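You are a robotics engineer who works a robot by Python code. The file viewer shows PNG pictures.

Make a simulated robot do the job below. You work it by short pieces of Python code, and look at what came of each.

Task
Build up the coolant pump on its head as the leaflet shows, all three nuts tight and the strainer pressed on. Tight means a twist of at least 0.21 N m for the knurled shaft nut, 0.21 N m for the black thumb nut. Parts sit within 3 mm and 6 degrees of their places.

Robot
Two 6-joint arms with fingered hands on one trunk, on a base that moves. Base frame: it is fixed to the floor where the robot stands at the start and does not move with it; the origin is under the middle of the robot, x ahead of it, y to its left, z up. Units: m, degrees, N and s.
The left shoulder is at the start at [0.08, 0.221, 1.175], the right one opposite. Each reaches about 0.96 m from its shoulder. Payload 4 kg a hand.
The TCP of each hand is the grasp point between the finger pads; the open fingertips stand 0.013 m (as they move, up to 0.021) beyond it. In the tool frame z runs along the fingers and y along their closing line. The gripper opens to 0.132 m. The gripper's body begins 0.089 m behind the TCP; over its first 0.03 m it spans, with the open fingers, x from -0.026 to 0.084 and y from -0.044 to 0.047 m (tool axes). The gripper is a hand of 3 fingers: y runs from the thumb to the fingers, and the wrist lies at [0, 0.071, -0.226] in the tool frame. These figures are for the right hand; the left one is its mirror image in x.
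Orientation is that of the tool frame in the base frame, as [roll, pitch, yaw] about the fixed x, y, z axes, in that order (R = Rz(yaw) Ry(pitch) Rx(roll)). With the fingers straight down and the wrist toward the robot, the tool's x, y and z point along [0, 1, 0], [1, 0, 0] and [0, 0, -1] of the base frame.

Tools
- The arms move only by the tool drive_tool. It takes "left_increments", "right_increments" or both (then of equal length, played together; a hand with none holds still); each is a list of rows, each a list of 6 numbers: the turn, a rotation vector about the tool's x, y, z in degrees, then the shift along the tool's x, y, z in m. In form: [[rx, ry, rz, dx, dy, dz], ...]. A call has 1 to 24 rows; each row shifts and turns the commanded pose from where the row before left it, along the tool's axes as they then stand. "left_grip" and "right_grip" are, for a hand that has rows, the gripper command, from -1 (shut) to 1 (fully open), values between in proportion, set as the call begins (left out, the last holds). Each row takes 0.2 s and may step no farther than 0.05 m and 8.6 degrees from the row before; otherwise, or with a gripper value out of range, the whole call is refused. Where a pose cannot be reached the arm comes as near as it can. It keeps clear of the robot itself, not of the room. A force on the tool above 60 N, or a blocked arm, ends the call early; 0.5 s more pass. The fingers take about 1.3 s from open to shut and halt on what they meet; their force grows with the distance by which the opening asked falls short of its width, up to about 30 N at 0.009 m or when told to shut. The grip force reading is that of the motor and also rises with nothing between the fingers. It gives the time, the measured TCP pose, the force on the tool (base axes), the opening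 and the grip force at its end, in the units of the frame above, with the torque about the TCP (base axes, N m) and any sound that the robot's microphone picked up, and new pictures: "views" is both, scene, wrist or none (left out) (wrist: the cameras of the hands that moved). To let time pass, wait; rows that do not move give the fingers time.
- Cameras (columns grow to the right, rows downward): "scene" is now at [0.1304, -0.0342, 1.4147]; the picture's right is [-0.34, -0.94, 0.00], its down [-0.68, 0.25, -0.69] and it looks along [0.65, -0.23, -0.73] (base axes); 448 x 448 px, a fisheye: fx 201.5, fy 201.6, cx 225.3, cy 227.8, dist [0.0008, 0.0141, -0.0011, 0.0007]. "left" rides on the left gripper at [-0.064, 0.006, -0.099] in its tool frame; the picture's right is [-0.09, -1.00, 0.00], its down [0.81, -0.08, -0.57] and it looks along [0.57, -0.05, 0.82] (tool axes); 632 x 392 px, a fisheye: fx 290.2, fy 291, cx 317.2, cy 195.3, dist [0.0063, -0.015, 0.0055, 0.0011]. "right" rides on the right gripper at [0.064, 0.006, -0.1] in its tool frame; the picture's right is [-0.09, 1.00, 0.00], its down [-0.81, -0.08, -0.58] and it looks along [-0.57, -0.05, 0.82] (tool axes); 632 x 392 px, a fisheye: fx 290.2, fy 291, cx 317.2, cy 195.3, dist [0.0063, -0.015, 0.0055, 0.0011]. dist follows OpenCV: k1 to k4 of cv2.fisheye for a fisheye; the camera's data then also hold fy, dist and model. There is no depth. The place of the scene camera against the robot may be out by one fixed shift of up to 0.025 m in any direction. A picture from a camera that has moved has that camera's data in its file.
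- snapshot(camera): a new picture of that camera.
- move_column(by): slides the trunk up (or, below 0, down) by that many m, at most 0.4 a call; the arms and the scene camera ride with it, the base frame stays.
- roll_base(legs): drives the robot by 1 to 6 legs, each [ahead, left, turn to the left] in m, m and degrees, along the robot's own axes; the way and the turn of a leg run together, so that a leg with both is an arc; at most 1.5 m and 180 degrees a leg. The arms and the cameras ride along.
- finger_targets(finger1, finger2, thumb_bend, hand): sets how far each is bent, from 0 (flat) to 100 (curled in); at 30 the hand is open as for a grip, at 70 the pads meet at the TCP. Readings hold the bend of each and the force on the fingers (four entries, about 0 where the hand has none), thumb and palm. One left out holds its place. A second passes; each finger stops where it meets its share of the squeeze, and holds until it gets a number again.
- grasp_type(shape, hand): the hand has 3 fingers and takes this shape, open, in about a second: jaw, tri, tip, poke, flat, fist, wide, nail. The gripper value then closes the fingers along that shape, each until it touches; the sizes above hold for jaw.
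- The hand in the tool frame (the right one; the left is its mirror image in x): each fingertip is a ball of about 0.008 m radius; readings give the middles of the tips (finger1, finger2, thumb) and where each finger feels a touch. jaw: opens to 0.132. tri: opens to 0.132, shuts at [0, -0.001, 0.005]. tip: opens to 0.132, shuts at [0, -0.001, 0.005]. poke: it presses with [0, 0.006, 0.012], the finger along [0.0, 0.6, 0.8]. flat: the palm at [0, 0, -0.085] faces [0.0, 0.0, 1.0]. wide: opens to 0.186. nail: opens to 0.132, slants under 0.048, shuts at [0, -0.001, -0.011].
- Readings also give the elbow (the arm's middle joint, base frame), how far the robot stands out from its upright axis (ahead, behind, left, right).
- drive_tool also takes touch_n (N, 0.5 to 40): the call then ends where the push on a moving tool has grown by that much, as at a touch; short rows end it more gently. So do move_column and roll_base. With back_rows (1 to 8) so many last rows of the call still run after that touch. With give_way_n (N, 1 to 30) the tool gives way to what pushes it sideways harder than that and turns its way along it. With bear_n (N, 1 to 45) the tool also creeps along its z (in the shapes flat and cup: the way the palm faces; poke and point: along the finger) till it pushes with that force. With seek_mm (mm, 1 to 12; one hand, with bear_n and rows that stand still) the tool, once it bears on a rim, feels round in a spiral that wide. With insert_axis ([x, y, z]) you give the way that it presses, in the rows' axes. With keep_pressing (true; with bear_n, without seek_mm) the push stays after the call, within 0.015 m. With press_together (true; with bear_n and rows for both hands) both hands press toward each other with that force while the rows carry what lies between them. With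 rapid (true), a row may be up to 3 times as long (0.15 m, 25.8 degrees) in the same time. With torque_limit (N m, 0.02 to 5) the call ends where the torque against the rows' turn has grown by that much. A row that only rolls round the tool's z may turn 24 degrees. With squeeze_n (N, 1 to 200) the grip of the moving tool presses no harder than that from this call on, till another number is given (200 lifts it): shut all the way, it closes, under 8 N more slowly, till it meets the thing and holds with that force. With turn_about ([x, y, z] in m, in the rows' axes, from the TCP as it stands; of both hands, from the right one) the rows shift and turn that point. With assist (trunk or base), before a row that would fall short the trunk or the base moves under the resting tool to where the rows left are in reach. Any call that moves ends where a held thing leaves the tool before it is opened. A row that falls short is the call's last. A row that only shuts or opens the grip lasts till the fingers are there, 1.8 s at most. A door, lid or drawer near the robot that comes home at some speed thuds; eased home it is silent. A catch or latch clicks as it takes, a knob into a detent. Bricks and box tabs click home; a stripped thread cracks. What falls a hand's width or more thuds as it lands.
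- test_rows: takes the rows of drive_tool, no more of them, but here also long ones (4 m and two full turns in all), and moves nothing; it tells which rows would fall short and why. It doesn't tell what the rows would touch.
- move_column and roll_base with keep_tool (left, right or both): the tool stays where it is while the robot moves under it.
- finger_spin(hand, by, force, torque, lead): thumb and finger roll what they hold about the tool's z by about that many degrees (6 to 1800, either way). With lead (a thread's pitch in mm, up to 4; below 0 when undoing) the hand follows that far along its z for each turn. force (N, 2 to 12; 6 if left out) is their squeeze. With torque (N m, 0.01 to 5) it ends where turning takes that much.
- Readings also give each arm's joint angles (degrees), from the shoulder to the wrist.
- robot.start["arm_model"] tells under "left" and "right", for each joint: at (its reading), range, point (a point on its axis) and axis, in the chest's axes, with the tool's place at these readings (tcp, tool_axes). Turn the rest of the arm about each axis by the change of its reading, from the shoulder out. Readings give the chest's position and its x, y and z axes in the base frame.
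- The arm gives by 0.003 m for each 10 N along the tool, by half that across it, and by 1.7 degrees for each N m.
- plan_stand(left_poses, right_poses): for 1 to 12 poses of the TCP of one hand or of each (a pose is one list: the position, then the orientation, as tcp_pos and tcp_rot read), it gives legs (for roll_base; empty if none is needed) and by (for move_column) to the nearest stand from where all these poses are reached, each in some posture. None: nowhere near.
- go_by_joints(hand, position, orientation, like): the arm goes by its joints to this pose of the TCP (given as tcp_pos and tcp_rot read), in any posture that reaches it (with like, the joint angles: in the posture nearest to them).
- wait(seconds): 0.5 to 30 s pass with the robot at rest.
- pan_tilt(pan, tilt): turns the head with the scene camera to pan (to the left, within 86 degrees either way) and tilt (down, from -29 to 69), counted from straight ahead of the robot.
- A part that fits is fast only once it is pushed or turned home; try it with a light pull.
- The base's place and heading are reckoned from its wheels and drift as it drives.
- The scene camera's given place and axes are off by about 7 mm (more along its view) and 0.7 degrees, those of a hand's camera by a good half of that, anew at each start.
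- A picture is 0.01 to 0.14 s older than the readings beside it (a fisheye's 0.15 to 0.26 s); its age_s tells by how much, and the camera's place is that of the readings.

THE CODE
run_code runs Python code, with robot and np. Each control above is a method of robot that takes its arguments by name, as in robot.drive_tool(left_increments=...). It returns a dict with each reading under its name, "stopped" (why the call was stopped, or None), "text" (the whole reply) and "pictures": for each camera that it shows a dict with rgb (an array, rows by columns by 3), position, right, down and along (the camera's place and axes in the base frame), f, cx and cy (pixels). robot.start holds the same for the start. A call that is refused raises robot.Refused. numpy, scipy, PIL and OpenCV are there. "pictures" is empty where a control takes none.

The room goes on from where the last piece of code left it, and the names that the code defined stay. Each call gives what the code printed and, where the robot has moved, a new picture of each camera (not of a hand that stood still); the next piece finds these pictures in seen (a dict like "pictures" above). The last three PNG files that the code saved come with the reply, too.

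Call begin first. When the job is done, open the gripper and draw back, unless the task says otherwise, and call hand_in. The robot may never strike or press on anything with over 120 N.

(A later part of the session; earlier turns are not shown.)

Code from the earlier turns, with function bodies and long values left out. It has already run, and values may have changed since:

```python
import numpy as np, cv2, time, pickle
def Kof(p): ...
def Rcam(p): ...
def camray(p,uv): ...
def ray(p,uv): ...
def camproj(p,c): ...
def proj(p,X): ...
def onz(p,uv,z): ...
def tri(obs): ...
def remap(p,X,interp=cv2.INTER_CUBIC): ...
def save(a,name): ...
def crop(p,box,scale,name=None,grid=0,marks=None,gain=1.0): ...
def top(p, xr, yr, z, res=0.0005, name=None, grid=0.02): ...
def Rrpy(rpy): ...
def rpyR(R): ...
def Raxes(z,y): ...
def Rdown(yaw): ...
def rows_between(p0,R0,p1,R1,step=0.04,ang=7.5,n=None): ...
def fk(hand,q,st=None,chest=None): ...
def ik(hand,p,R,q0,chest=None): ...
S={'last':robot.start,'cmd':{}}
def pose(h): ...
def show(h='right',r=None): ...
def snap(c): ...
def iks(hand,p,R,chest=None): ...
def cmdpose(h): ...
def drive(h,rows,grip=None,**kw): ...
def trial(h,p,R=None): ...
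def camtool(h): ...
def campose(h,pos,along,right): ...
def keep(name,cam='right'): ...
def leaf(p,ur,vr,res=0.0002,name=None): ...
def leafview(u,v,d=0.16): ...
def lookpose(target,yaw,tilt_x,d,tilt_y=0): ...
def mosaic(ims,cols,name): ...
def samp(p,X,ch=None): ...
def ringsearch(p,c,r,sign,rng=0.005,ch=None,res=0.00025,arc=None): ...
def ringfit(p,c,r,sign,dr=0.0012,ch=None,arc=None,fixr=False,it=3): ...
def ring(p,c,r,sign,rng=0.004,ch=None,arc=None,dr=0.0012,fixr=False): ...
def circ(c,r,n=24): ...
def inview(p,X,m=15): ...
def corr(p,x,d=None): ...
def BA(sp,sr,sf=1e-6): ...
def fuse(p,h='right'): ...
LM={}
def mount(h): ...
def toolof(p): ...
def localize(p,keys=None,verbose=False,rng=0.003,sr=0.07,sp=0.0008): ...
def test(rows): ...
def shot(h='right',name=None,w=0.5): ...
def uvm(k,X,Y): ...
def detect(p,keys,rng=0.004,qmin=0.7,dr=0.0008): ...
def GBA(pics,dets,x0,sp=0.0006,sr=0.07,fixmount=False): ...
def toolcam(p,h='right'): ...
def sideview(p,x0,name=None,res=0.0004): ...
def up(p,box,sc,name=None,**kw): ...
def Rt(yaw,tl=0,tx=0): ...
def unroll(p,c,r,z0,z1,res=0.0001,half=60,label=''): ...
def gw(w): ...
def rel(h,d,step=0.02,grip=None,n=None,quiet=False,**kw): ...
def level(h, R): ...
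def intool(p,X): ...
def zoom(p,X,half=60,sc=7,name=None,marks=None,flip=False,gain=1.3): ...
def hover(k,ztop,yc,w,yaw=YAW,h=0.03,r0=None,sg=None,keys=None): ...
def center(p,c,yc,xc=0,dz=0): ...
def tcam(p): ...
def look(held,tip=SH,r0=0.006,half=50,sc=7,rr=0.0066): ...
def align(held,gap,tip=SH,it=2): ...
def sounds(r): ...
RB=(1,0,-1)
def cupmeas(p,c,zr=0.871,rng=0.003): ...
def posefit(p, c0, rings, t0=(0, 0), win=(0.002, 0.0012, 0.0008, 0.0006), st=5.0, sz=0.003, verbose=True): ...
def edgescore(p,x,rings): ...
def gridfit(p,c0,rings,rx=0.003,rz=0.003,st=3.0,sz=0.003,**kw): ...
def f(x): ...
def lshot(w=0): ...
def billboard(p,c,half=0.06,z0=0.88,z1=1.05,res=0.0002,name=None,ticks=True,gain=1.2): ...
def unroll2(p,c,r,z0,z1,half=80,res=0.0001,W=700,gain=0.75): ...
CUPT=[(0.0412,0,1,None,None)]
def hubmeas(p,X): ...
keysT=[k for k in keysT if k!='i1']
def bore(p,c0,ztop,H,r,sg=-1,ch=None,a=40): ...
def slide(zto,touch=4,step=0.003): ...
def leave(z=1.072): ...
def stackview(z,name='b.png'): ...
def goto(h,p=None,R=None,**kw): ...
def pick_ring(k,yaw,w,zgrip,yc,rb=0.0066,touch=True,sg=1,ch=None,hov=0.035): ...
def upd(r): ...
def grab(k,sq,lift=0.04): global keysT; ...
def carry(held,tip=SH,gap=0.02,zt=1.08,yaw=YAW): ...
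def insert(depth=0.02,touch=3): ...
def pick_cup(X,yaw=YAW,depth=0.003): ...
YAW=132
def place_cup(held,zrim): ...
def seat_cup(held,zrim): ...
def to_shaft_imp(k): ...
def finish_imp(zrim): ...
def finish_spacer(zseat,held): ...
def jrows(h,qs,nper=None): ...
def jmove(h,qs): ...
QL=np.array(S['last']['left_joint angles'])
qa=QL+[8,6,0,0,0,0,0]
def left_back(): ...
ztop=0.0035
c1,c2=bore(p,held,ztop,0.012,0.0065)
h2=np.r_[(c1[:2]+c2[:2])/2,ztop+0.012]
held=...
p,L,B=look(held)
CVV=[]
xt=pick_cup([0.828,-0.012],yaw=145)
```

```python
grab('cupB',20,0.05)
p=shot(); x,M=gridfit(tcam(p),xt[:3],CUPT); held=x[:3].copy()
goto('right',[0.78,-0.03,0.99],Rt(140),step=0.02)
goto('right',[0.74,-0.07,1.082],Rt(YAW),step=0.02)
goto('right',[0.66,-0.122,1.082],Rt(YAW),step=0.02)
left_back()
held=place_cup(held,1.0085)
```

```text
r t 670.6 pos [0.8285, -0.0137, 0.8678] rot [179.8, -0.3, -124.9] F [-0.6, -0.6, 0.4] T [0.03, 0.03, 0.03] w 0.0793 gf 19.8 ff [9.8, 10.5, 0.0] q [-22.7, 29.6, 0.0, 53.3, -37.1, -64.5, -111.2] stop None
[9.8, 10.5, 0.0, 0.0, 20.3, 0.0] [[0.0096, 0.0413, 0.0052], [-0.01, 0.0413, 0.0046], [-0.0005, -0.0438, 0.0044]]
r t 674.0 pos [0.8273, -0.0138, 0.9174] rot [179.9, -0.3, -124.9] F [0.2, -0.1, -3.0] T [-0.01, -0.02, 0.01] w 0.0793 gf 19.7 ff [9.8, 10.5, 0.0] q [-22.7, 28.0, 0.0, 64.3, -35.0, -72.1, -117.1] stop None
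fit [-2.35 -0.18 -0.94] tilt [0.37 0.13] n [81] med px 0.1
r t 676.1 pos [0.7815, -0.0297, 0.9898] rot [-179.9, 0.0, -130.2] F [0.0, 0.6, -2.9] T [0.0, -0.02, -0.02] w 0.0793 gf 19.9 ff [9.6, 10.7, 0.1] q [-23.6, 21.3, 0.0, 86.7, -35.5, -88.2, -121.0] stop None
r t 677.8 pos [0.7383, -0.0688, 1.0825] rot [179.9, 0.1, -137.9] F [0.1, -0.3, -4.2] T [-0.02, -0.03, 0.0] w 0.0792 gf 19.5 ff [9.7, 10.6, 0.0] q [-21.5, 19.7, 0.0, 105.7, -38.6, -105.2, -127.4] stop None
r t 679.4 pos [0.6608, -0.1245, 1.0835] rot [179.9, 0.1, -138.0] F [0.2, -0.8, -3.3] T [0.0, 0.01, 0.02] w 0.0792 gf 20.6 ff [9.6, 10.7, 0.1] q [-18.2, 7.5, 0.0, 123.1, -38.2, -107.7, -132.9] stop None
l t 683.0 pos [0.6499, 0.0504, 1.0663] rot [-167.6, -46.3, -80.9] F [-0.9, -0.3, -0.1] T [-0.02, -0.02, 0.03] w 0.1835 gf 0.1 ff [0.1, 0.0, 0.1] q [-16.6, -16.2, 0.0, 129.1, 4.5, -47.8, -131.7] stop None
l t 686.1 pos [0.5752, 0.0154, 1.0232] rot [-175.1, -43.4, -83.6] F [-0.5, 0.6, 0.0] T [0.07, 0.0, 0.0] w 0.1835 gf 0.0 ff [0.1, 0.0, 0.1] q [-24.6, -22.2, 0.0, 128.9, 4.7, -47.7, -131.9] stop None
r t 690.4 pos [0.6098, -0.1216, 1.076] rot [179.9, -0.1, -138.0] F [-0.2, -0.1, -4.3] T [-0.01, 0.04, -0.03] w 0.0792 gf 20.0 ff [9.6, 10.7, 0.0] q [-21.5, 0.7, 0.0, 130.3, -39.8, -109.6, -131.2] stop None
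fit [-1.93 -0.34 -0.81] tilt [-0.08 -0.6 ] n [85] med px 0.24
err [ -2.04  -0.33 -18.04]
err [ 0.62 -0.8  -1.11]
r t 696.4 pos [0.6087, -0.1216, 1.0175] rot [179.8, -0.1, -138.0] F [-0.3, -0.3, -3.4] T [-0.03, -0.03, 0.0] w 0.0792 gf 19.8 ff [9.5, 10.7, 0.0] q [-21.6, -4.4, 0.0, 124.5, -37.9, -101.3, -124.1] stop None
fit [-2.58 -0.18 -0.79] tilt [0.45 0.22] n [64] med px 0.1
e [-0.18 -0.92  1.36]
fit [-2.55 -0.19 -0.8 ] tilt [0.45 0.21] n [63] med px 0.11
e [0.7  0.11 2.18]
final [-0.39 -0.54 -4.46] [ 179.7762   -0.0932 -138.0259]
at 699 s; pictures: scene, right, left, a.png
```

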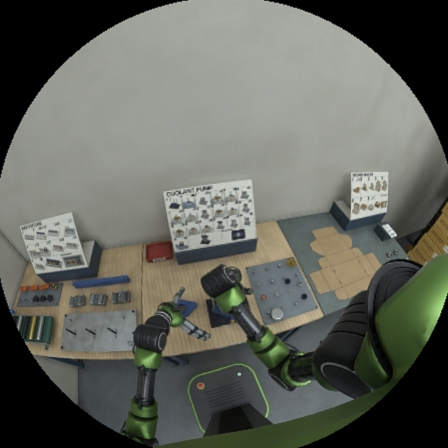

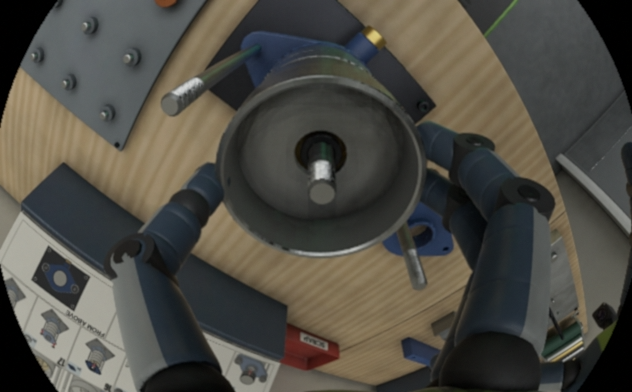

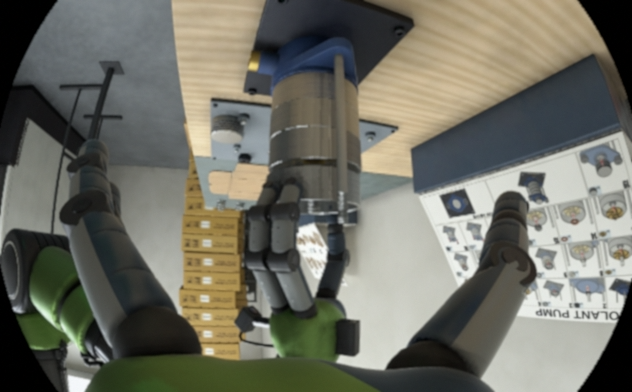

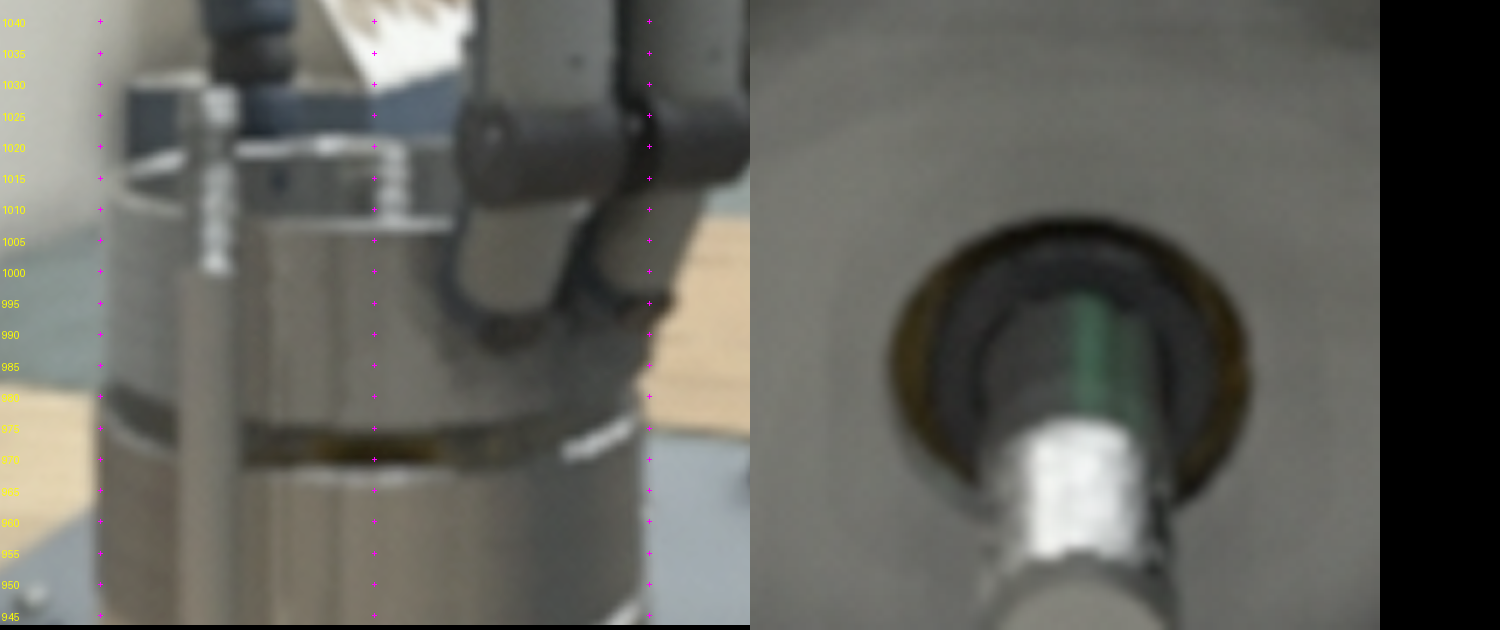

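```python
rel('right',[0.0006,0.0005,0],quiet=True)
seat_cup(held,1.0085)
```

```text
r t 702.9 pos [0.6096, -0.1226, 1.0069] rot [179.8, -0.1, -138.0] F [-0.6, 0.0, -2.8] T [0.0, 0.02, 0.01] w 0.0791 gf 19.9 ff [10.2, 10.8, 0.0] q [-21.4, -4.9, 0.0, 123.2, -37.6, -99.7, -123.1] stop stopped in row 13 (right hand): the force on the tool changed by as much as was asked; the commanded pose now lies on the row's line, as far along as the tool got
fit [-2.61 -0.28 -0.88] tilt [0.33 0.18] n [62] med px 0.09
rim [ 0.6113 -0.1213  1.0079] [-0.04, -0.3, -3.03]
at 703 s; pictures: scene, right, a.png
```

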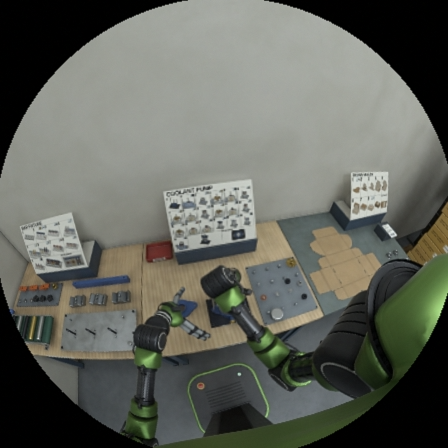

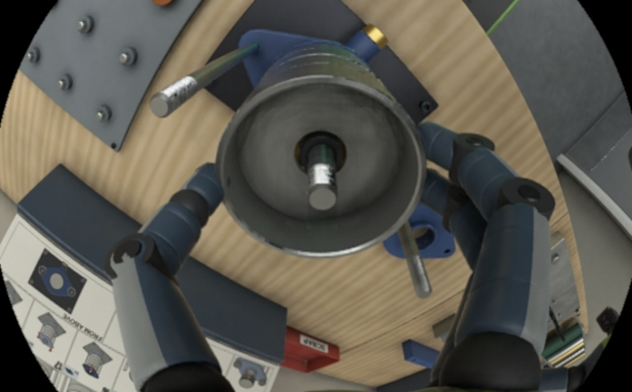

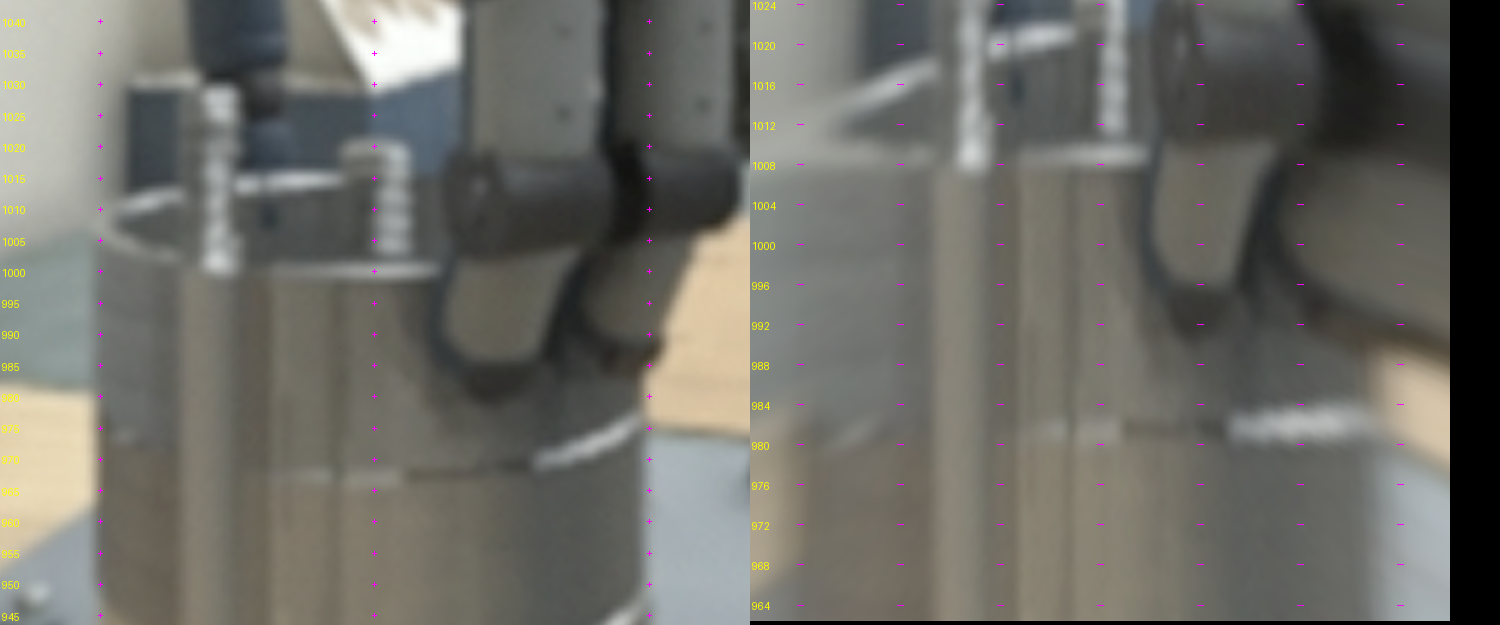

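```python
drive('right',[[0]*6]*2,gw(0.098)); leave(); p,L=stackview(1.008)
p,c=pick_ring('i4',125,0.069,0.8652,0.0005,rb=0.0065,touch=False)
```

```text
ring [ 0.7337 -0.5167  0.8709] 0.00643 0.81 tool [-2.05 -0.15 35.52]
ring [ 0.7336 -0.5169  0.8709] 0.0064 0.71 tool [-0.7   1.1   9.67]
tool [-0.69  0.13  3.35]
r t 720.4 pos [0.7349, -0.5165, 0.8662] rot [179.7, 0.0, -145.1] F [0.0, 0.0, 0.2] T [0.02, -0.01, 0.0] w 0.0685 gf 0.0 ff [0.1, 0.1, 0.0] q [32.2, 20.8, 0.0, 67.0, -18.7, -51.9, -150.0] stop None
at [ 0.7337 -0.5168  0.8661] tool [ 0.12  0.04 -4.82] None
at 721 s; pictures: scene, right, b.png, a.png
```

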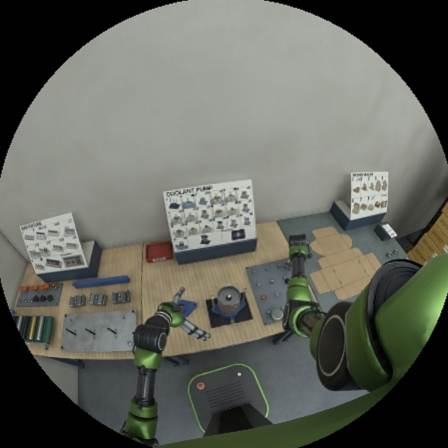

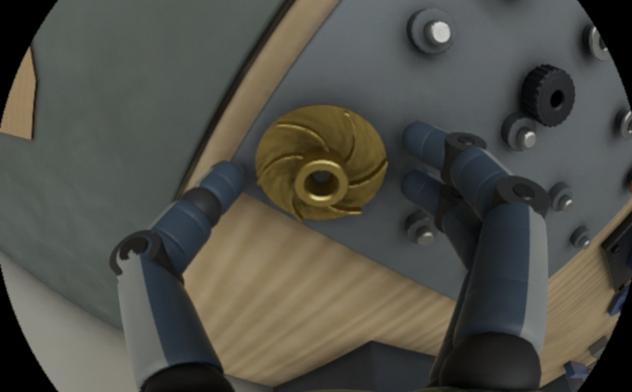

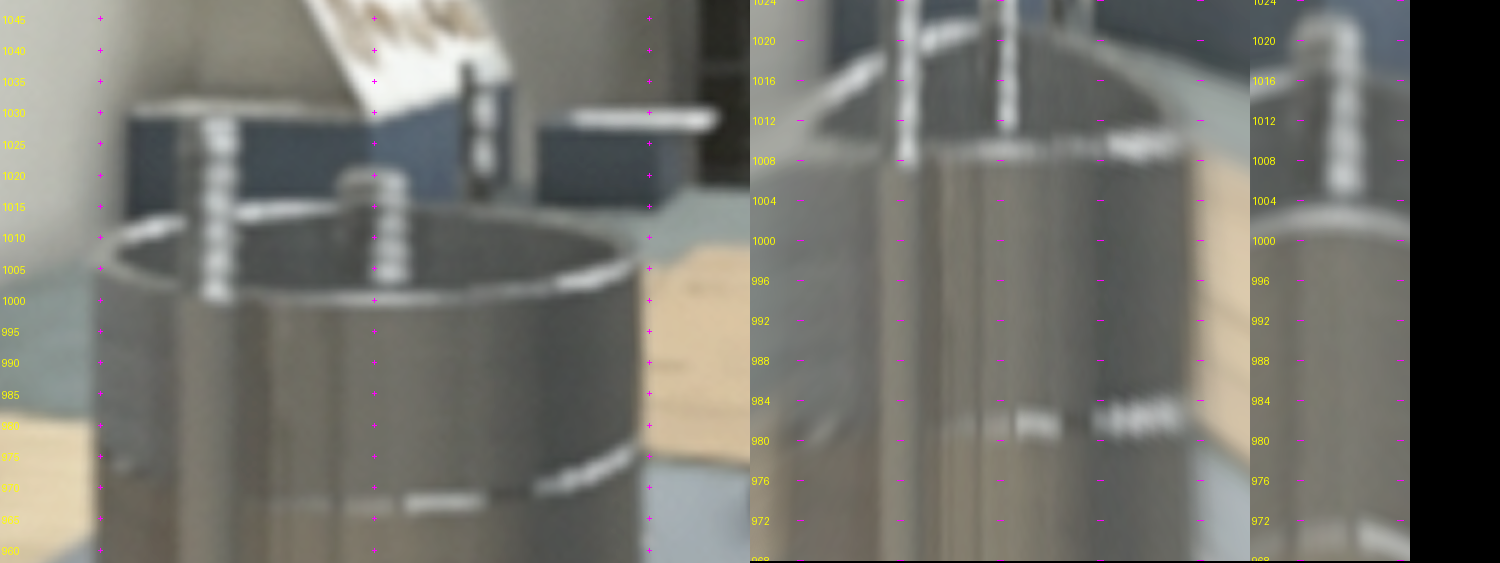

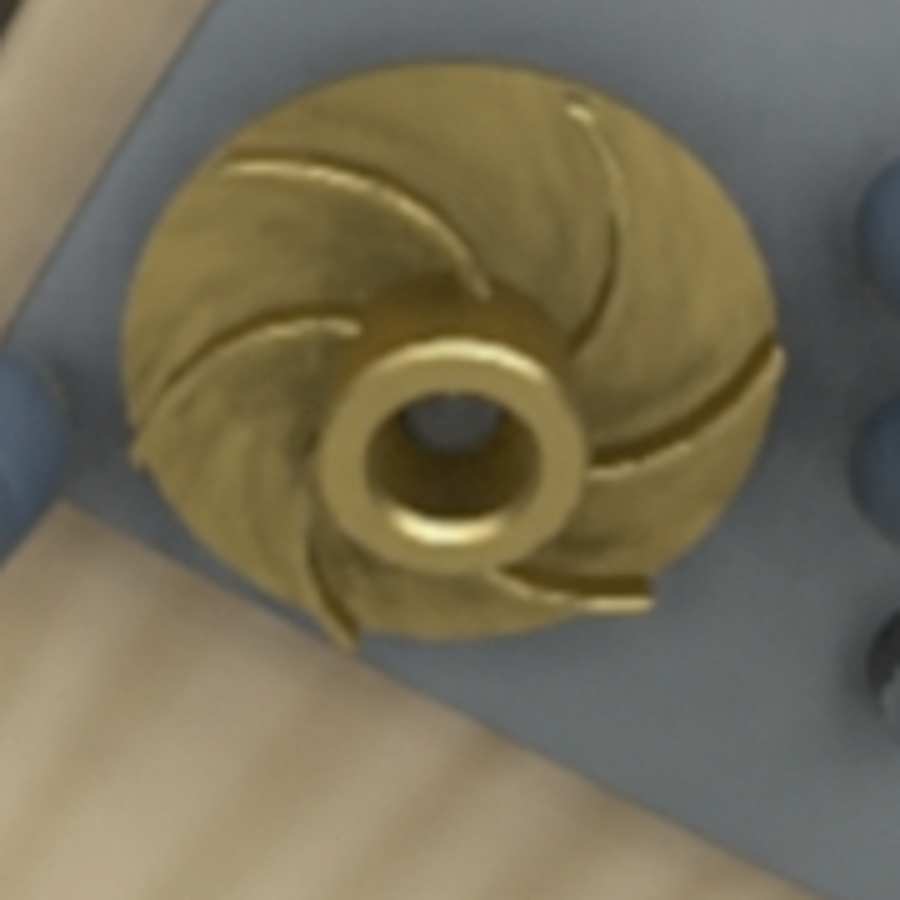

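```python
grab('i4',12)
ztop=S['zgrip']-0.8708
p=shot(); c,rr,q=ring(tcam(p),[0,0.001,ztop],0.0065,1,0.003); print('top',c*1000,rr,q,S['last'].get('right_touch'))
held=np.r_[c[:2]-[0.0012,0],ztop+0.016]
carry(held,yaw=YAW,zt=1.075)
p=shot(); c,rr,q=ring(tcam(p),[0,0.001,ztop],0.0065,1,0.003); print('top',c*1000,rr,q)
held=np.r_[c[:2]-[0.0012,0],ztop+0.016]
align(held,0.003,it=2)
p,L,B=look(held)
```

```text
r t 722.4 pos [0.7346, -0.5164, 0.8657] rot [179.7, 0.0, -145.1] F [0.0, 0.2, 0.3] T [0.02, 0.01, -0.01] w 0.05 gf 11.8 ff [4.4, 5.4, 0.0] q [32.2, 20.8, 0.0, 67.0, -18.7, -51.8, -149.9] stop None
[4.4, 5.4, 0.0, 0.0, 10.2, 0.0] [[0.0083, 0.0275, 0.0054], [-0.0107, 0.0281, 0.0048], [-0.0008, -0.0266, 0.005]]
r t 725.5 pos [0.7333, -0.5179, 0.9067] rot [179.7, 0.0, -145.1] F [0.3, -0.6, -0.2] T [-0.01, -0.02, -0.03] w 0.0499 gf 12.2 ff [5.4, 5.6, 0.0] q [32.2, 20.1, 0.0, 74.8, -17.2, -58.4, -152.6] stop None
top [-0.3066  1.4884 -4.6888] 0.006483059248098763 0.7083333333333334 [[0.0089, 0.0269, 0.0049], [-0.0113, 0.0274, 0.0057], [-0.0015, -0.0273, 0.0055]]
   NOTE {'heard': 'thud'}
Traceback (most recent call last):
  File "code103", line 5, in <module>
    carry(held,yaw=YAW,zt=1.075)
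    ~~~~~^^^^^^^^^^^^^^^^^^^^^^^
  File "code73", line 17, in carry
    goto('right',np.r_[(tip-R@held)[:2],zt],R,step=0.025,quiet=True)
    ~~~~^^^^^^^^^^^^^^^^^^^^^^^^^^^^^^^^^^^^^^^^^^^^^^^^^^^^^^^^^^^^
  File "code72", line 12, in goto
    if r['stopped'] and 'touch_n' not in kw: raise RuntimeError(r['stopped'])
                                             ^^^^^^^^^^^^^^^^^^^^^^^^^^^^^^^^
RuntimeError: stopped in row 8 (right hand): the held thing left the tool; the commanded pose is now the measured one
at 731 s; pictures: scene, right
```

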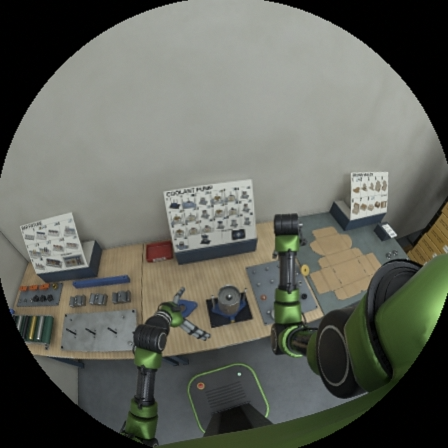

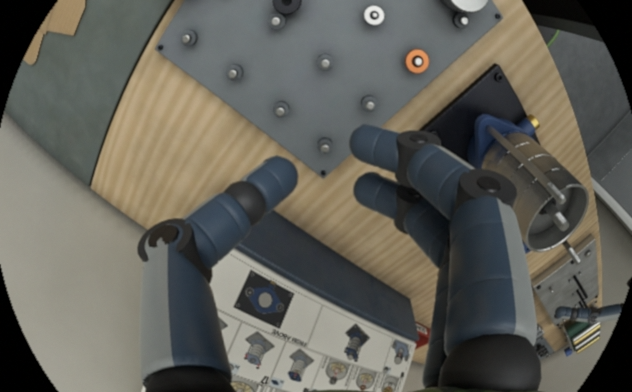

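```python
show()
ps3=snap('scene'); print(onz(ps3,(305,270),0.85))
crop(ps3,(230,220,350,340),8,'b.png')
goto('right',[0.66,-0.50,0.99],Rt(115,20),step=0.03,grip=1)
d1=localize(shot(),keysT,verbose=True,rng=0.002)
top(d1,(0.48,0.82),(-0.70,-0.26),0.85,0.0004,'a.png',0.02)
```

```text
r t 730.9 pos [0.6891, -0.3755, 1.0758] rot [-179.8, 0.1, -138.0] F [0.3, -0.9, 0.6] T [0.04, 0.02, 0.0] w 0.0234 gf 0.1 ff [0.1, 0.1, 0.1] q [19.3, 11.0, 0.0, 117.0, -18.2, -91.3, -157.4] stop stopped in row 8 (right hand): the held thing left the tool; the commanded pose is now the measured one
[ 0.6586 -0.5753  0.85  ]
r t 733.3 pos [0.6587, -0.5019, 0.9896] rot [-179.9, -20.1, -154.8] F [-0.1, -0.1, 0.4] T [-0.01, 0.0, 0.0] w 0.1313 gf 0.1 ff [0.0, 0.1, 0.0] q [26.3, 17.5, 0.0, 90.1, -37.7, -84.1, -152.6] stop None
loc 11 shift [-0.13  0.42  0.44] [ 0.03  0.03 -0.1 ] med 0.1294054761289516
at 734 s; pictures: scene, right, b.png, a.png
```

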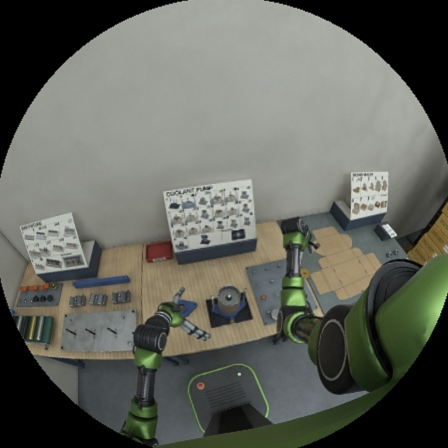

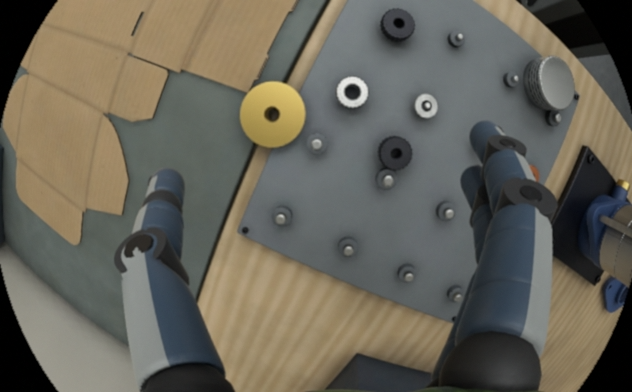

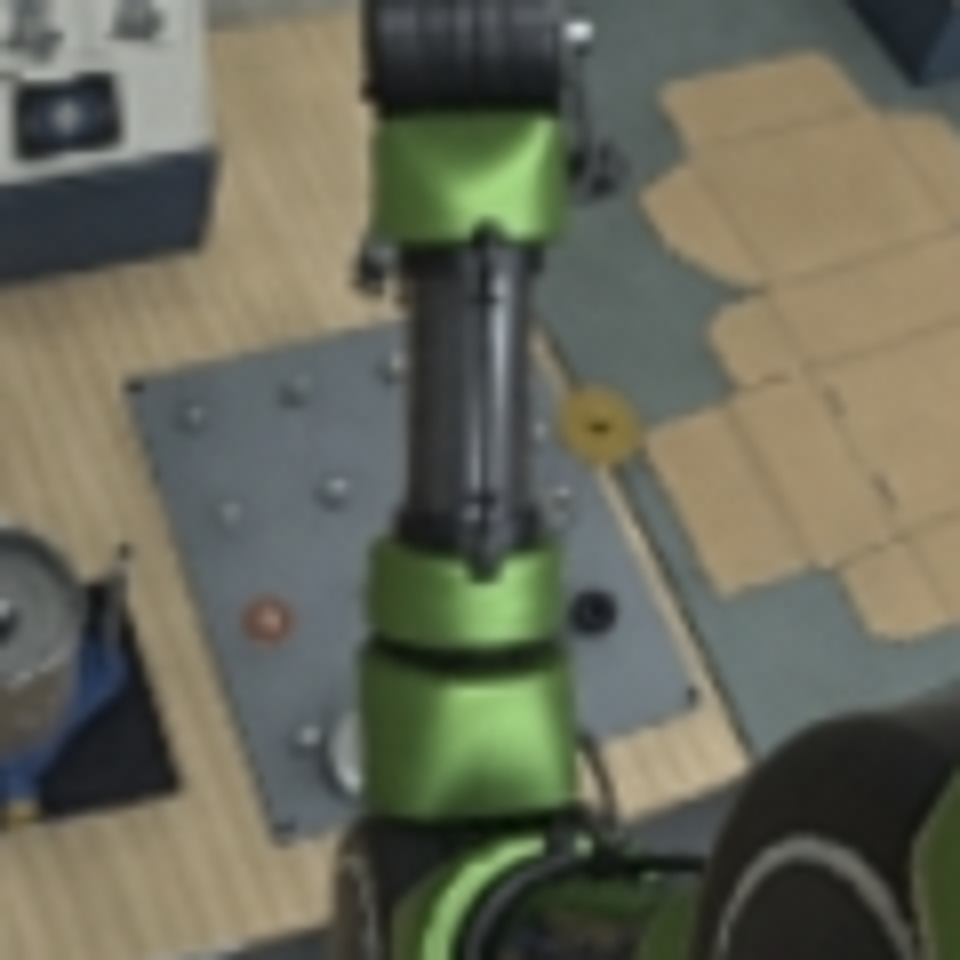

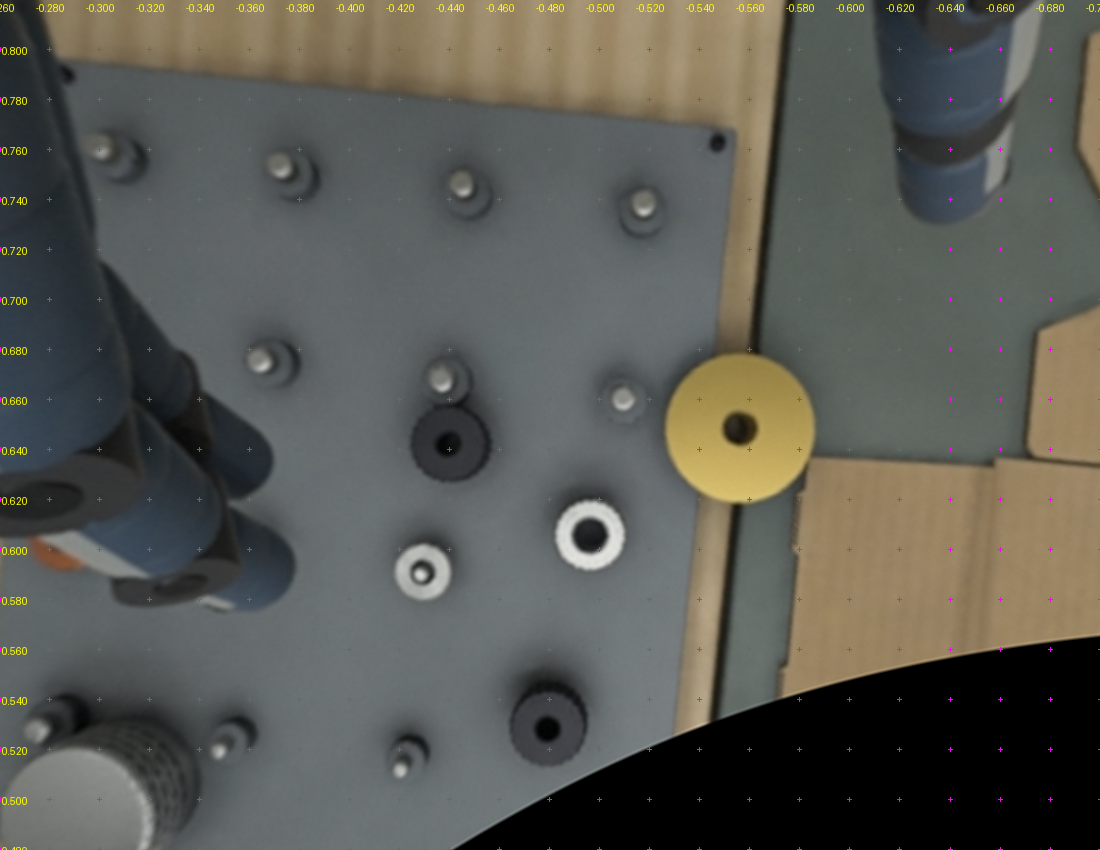

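```python
for k in ['w1','w2','nut','tn1','tn2','str']:
    if inview(d1,LM[k][0]):
        c,rr,q=ring(d1,LM[k][0],LM[k][1],LM[k][2],0.003,LM[k][3]); print(k,((c-LM[k][0])*1000).round(1),round(q,2))
DV=[d1]
for P,R in [([0.648,-0.555,0.91],Rt(100,0)),([0.66,-0.55,0.895],Rt(90,-30))]:
    goto('right',P,R,step=0.025); DV.append(localize(shot(),keysT,verbose=True,rng=0.002))
for q in DV:
    x,M=gridfit(q,[0.648,-0.555,0.856],[(0.0293,0,-1,RB,None),(0.0068,0,1,None,None)],rx=0.003,rz=0.004,st=10,sz=0.005)
mosaic([zoom(q,[0.648,-0.555,0.85],90,3.8) for q in DV[1:]],2,'a.png')
```

```text
w1 [-2.7 -1.8  0. ] 0.38
w2 [0.1 0.  0. ] 1.0
nut [ 0.2 -0.1  0. ] 1.0
tn1 [-0.   0.1  0. ] 1.0
tn2 [0.4 0.2 0. ] 0.85
str [ 1.8 -1.9  0. ] 0.26
r t 735.2 pos [0.6468, -0.5544, 0.9106] rot [179.7, -0.1, -170.4] F [-0.4, 0.5, -0.1] T [0.02, 0.03, -0.03] w 0.1313 gf 0.1 ff [0.0, 0.0, 0.1] q [38.5, 14.7, 0.0, 83.0, -27.6, -68.5, -134.2] stop None
loc 3 shift [ 0.21  0.54 -0.07] [ 0.02  0.03 -0.07] med 0.18576774103947002
r t 737.3 pos [0.6613, -0.5503, 0.8954] rot [-179.6, 30.3, -179.6] F [0.2, -0.2, 0.1] T [0.0, 0.01, 0.02] w 0.1313 gf 0.1 ff [0.0, 0.0, 0.0] q [45.3, 3.7, 0.0, 89.3, -14.9, -45.9, -118.1] stop None
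loc 1 shift [0.5  0.74 0.75] [ 0.01 -0.01  0.  ] med 0.013550055231107194
fit [ 648.66 -555.1   854.11] tilt [0.13 0.15] n [90, 79] med px 0.07
fit [ 649.49 -554.06  853.78] tilt [ 0.09 -0.94] n [90, 63] med px 0.12
fit [ 649.67 -554.45  855.52] tilt [-0.21 -0.23] n [77, 57] med px 0.18
at 738 s; pictures: scene, right, a.png
```

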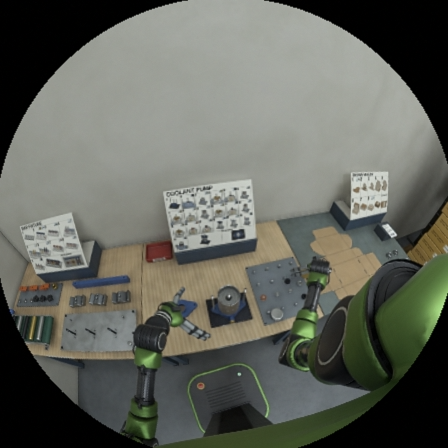

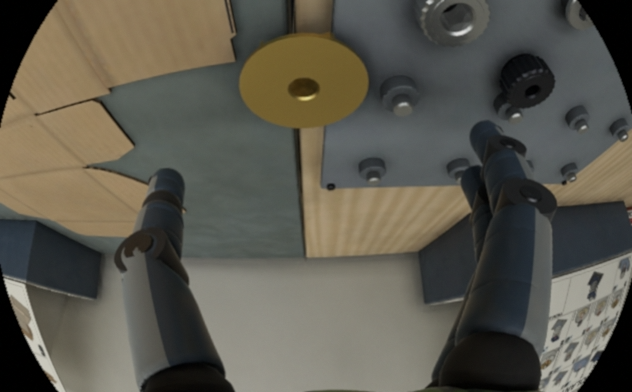

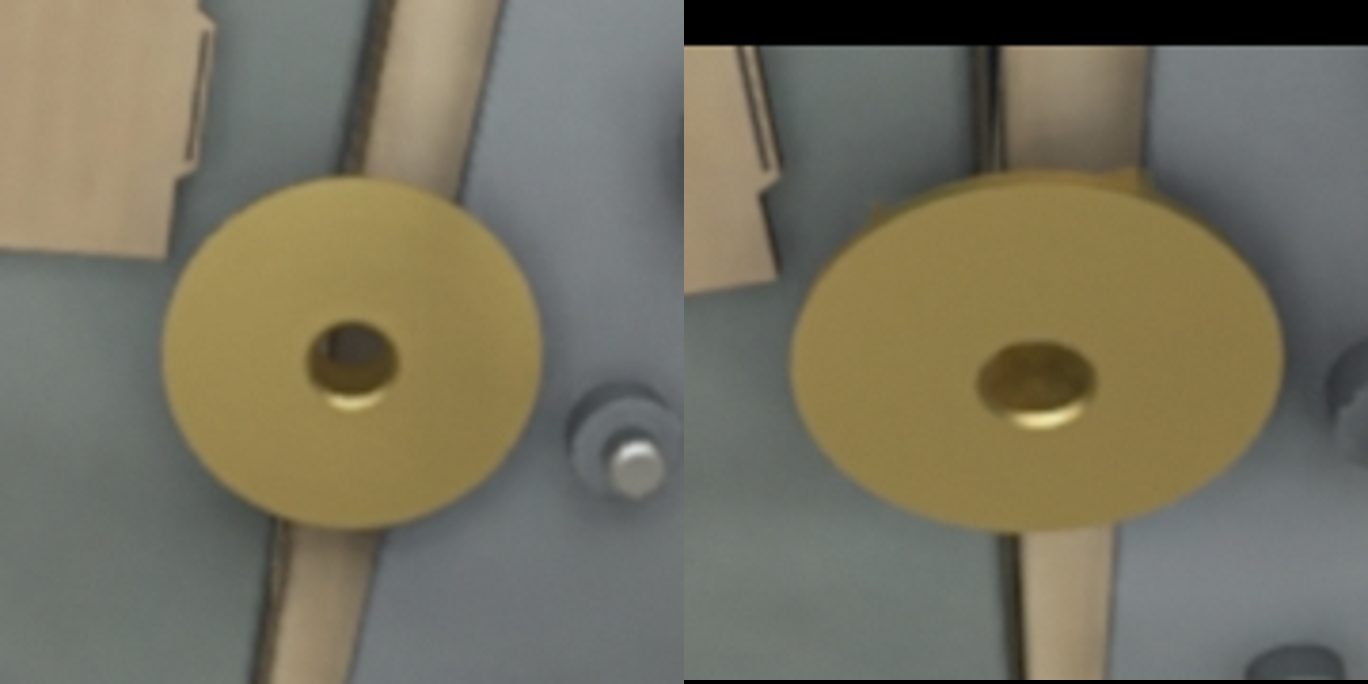

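```python
DISC=[(0.0293,0,-1,RB,None),(0.0068,0,1,None,None)]
X=np.array([0.6493,-0.5545,0.856]); R=Rt(132,0,-2.5)
print(ik('right',X,R,S['last']['right_joint angles']))
goto('right',X+[0,0,0.05],R,step=0.02,grip=gw(0.068))
def discmeas(p,X):
    x,M=gridfit(p,X,DISC,rx=0.003,rz=0.001,st=0.5,sz=0.0008); print('  tool',(intool(p,x[:3])*1000).round(2)); return x[:3]
p=localize(shot(),keysT,rng=0.002); c=discmeas(p,X); P,_=toolof(p); center(p,c,0.0005,dz=0.878-P[2])
p=shot(); c=discmeas(p,c); P,_=toolof(p); center(p,c,0.0005,dz=0.870-P[2])
r=rel('right',[0,0,-0.012],step=0.001,touch_n=2.5)
p=shot(); c=discmeas(p,c); print(toolof(p)[0],S['last'].get('right_touch'))
```

```text
(array([  42.414 ,   14.3529,    0.    ,   74.4637,   -5.0965,  -51.5717, -172.    ]), np.float64(1.2272697172457148))
r t 739.8 pos [0.6523, -0.5521, 0.9041] rot [177.2, 0.1, -138.7] F [0.8, 0.2, 0.3] T [-0.02, 0.01, -0.01] w 0.0675 gf 0.0 ff [0.0, 0.1, 0.0] q [42.4, 14.0, 0.0, 83.6, -4.5, -60.5, -172.4] stop None
fit [ 649.05 -553.42  853.6 ] tilt [ 0.17 -0.44] n [90, 60] med px 0.1
  tool [ 3.47 -2.27 50.82]
fit [ 648.88 -554.31  854.46] tilt [ 0.28 -0.49] n [90, 60] med px 0.14
  tool [-1.1  -0.62 24.24]
r t 745.7 pos [0.6487, -0.5547, 0.8599] rot [177.2, -0.3, -138.3] F [0.2, 0.3, 1.0] T [0.02, 0.01, -0.03] w 0.0682 gf 0.1 ff [0.0, 0.7, 0.0] q [42.7, 14.4, 0.0, 75.6, -4.7, -53.0, -172.6] stop stopped in row 12 (right hand): the force on the tool changed by as much as was asked; the commanded pose now lies on the row's line, as far along as the tool got
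fit [ 649.09 -553.99  854.31] tilt [ 0.23 -0.66] n [90, 57] med px 0.22
  tool [-0.34 -0.05  5.63]
[ 0.649  -0.5544  0.8599] [None, [-0.0139, 0.0439, 0.0144], None]
at 746 s; pictures: scene, right
```

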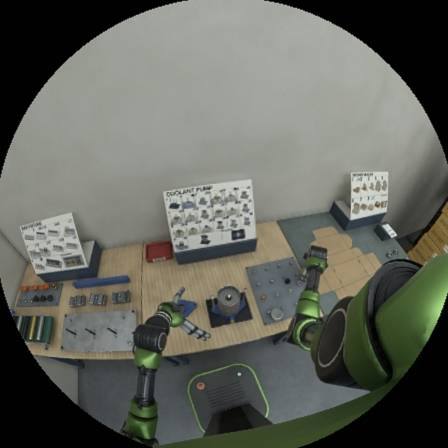

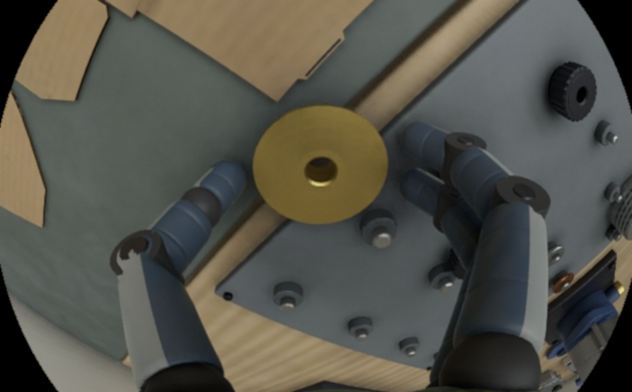

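```python
r=drive('right',[[0]*6],-1,squeeze_n=5); show(); print(r['right_finger forces'],r.get('right_touch'))
p=shot(); x,M=gridfit(tcam(p),[0,0,0.005],DISC,st=10)
rel('right',[0,0,0.004],step=0.001)
p=shot(); x,M=gridfit(tcam(p),[0,0,0.005],DISC,st=10); print(S['last'].get('right_touch'),S['last'].get('right_mean force'))
zoom(tcam(p),[0,0,0.005],100,4,'a.png',marks=M)
```

```text
r t 747.6 pos [0.6488, -0.5545, 0.8608] rot [177.2, -0.3, -138.3] F [-0.6, -0.3, 1.4] T [0.07, 0.07, 0.03] w 0.052 gf 5.1 ff [3.7, 2.4, 0.1] q [42.6, 14.4, 0.0, 75.6, -4.8, -53.0, -172.5] stop None
[3.7, 2.4, 0.1, 0.0, 4.3, 0.0] [[0.0091, 0.0299, 0.009], [-0.0103, 0.0299, 0.0089], [0.0001, -0.0269, 0.0044]]
fit [0.09 1.03 7.1 ] tilt [2.25 2.09] n [45, 74] med px 0.29
r t 749.5 pos [0.6479, -0.5556, 0.8653] rot [177.2, -0.3, -138.3] F [0.0, -0.7, 1.8] T [0.07, 0.09, -0.02] w 0.0462 gf 5.2 ff [2.7, 1.9, 0.0] q [42.7, 14.4, 0.0, 76.3, -4.7, -53.7, -172.7] stop None
fit [0.32 3.53 9.25] tilt [1.03 1.4 ] n [40, 66] med px 0.29
[[0.0103, 0.029, 0.0132], [-0.0092, 0.0293, 0.0126], [-0.0005, -0.0253, 0.0044]] [0.14, -0.35, 3.01]
at 750 s; pictures: scene, right, a.png
```

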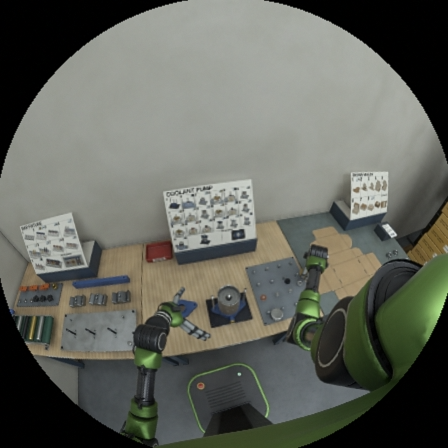

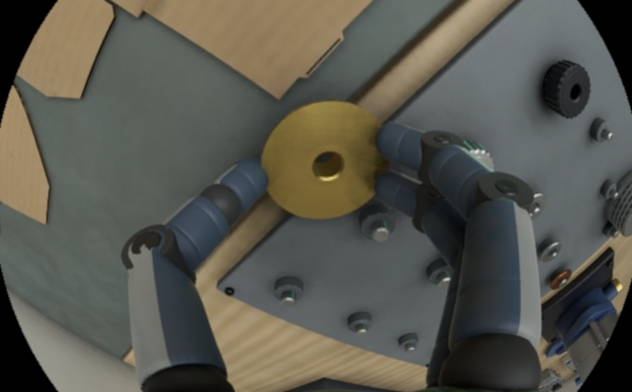

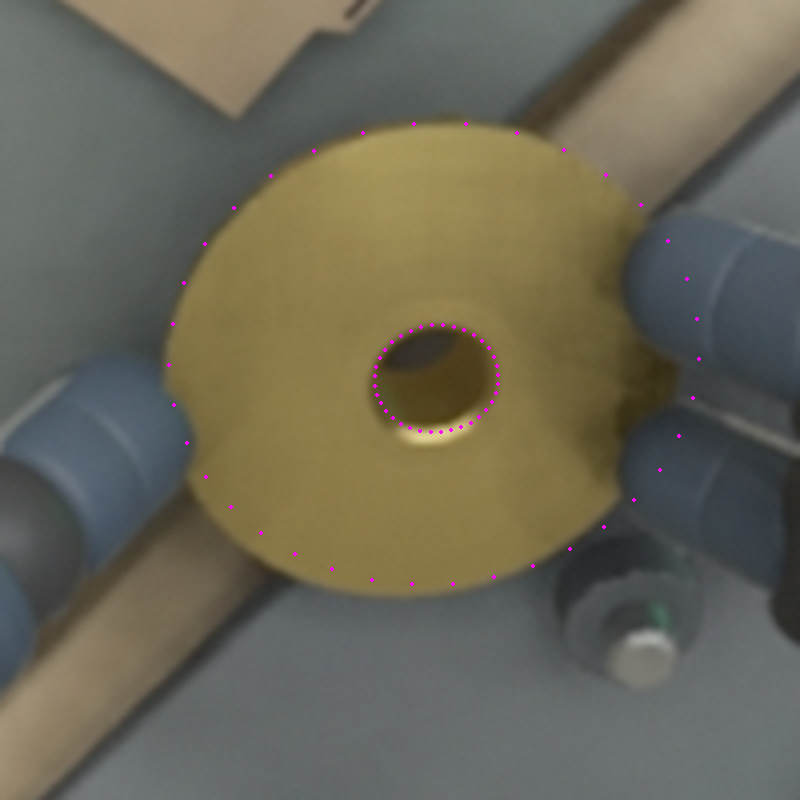

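```python
rel('right',[0,0,-0.002],step=0.001)
drive('right',[[0]*6],gw(0.052)); drive('right',[[0]*6],gw(0.058)); drive('right',[[0]*6],gw(0.07))
rel('right',[0,0,0.05],step=0.008)
goto('right',[0.65,-0.555,0.93],Rt(100,10),step=0.02)
p=localize(shot(),keysT,rng=0.002,verbose=True); x,M=gridfit(p,[0.649,-0.554,0.855],DISC,rx=0.006,rz=0.002,st=10)
cI=x[:3].copy()
top(p,(0.58,0.72),(-0.62,-0.48),0.848,0.00015,'a.png',0.01)
q0=S['last']['right_joint angles']
for zc in [1.484,1.54,1.58]:
    q=q0
    for yaw in [60,30,0,-14]:
        q,e=ik('right',np.array([0.649,-0.557,0.857]),Rt(yaw),q,[0.18,0.03,zc]); q2,e2=ik('right',np.array([0.649,-0.557,0.90]),Rt(yaw),q,[0.18,0.03,zc]); print(zc,yaw,q.round(0),round(e,1),q2.round(0),round(e2,1))
print(iks('right',[0.649,-0.557,0.857],Rt(182)))
```

```text
r t 750.7 pos [0.648, -0.5555, 0.8652] rot [177.1, -0.5, -138.3] F [-1.4, -0.5, 6.7] T [0.11, 0.15, 0.0] w 0.046 gf 5.1 ff [5.4, 2.8, 0.0] q [42.7, 14.5, 0.0, 76.1, -4.8, -53.7, -172.6] stop None
r t 755.9 pos [0.6497, -0.554, 0.9113] rot [177.3, 0.0, -138.6] F [0.1, 0.1, 0.5] T [-0.01, -0.02, 0.03] w 0.0696 gf 0.0 ff [0.0, 0.1, 0.0] q [42.6, 14.0, 0.0, 84.6, -4.5, -61.4, -172.7] stop None
r t 757.4 pos [0.649, -0.5573, 0.9308] rot [-179.9, -10.1, -169.5] F [-0.7, 0.0, -0.1] T [0.0, 0.02, 0.02] w 0.0696 gf 0.0 ff [0.1, 0.0, 0.0] q [35.3, 19.2, 0.0, 79.3, -34.4, -75.5, -137.2] stop None
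loc 4 shift [-0.73  0.12 -0.57] [ 0.03  0.06 -0.09] med 0.08660117721782967
fit [ 647.48 -553.72  853.15] tilt [-0.42 -1.27] n [90, 72] med px 0.1
1.484 60 [ 36.  24.   0.  60. -40. -82. -90.] 0.0 [ 36.  23.   0.  69. -40. -88. -95.] 0.0
1.484 30 [ 37.  32.   0.  47. -36. -96. -65.] 0.0 [  37.   30.    0.   58.  -37. -103.  -70.] 0.0
1.484 0 [  39.   42.    0.   30.  -24. -103.  -37.] 0.0 [  39.   37.    0.   46.  -26. -114.  -43.] 0.0
1.484 -14 [  40.   48.    0.   18.  -17. -102.  -24.] 0.0 [  40.   41.    0.   38.  -18. -115.  -28.] 5.0
1.54 60 [ 36.  28.   0.  43. -42. -72. -82.] 0.0 [ 36.  25.   0.  57. -41. -80. -89.] 0.0
1.54 30 [ 37.  45.   0.  12. -37. -78. -52.] 1.2 [ 37.  33.   0.  42. -36. -93. -63.] 0.0
1.54 0 [ 39.  46.   0.  12. -24. -88. -31.] 16.7 [ 39.  46.   0.  19. -24. -97. -35.] 0.0
1.54 -14 [ 40.  46.   0.  12. -16. -91. -21.] 21.5 [ 40.  49.   0.  12. -17. -97. -23.] 4.2
1.58 60 [ 36.  41.   0.  12. -48. -59. -67.] 0.8 [ 36.  28.   0.  44. -42. -73. -82.] 0.0
1.58 30 [ 37.  42.   0.  12. -38. -72. -49.] 19.9 [ 37.  44.   0.  14. -37. -80. -52.] 0.0
1.58 0 [ 39.  43.   0.  12. -24. -82. -30.] 34.7 [ 39.  46.   0.  12. -24. -88. -31.] 15.4
1.58 -14 [ 41.  43.   0.  12. -16. -84. -20.] 39.3 [ 40.  46.   0.  12. -16. -91. -21.] 20.3
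[array([ 49.3668,  17.0746,   0.    ,  70.4226,  33.6701, -64.0157, 120.2818]), array([  49.3606,   17.0678,    0.    ,   70.444 , -146.3424,   64.0244,  -59.6978])]
at 758 s; pictures: scene, right, a.png
```

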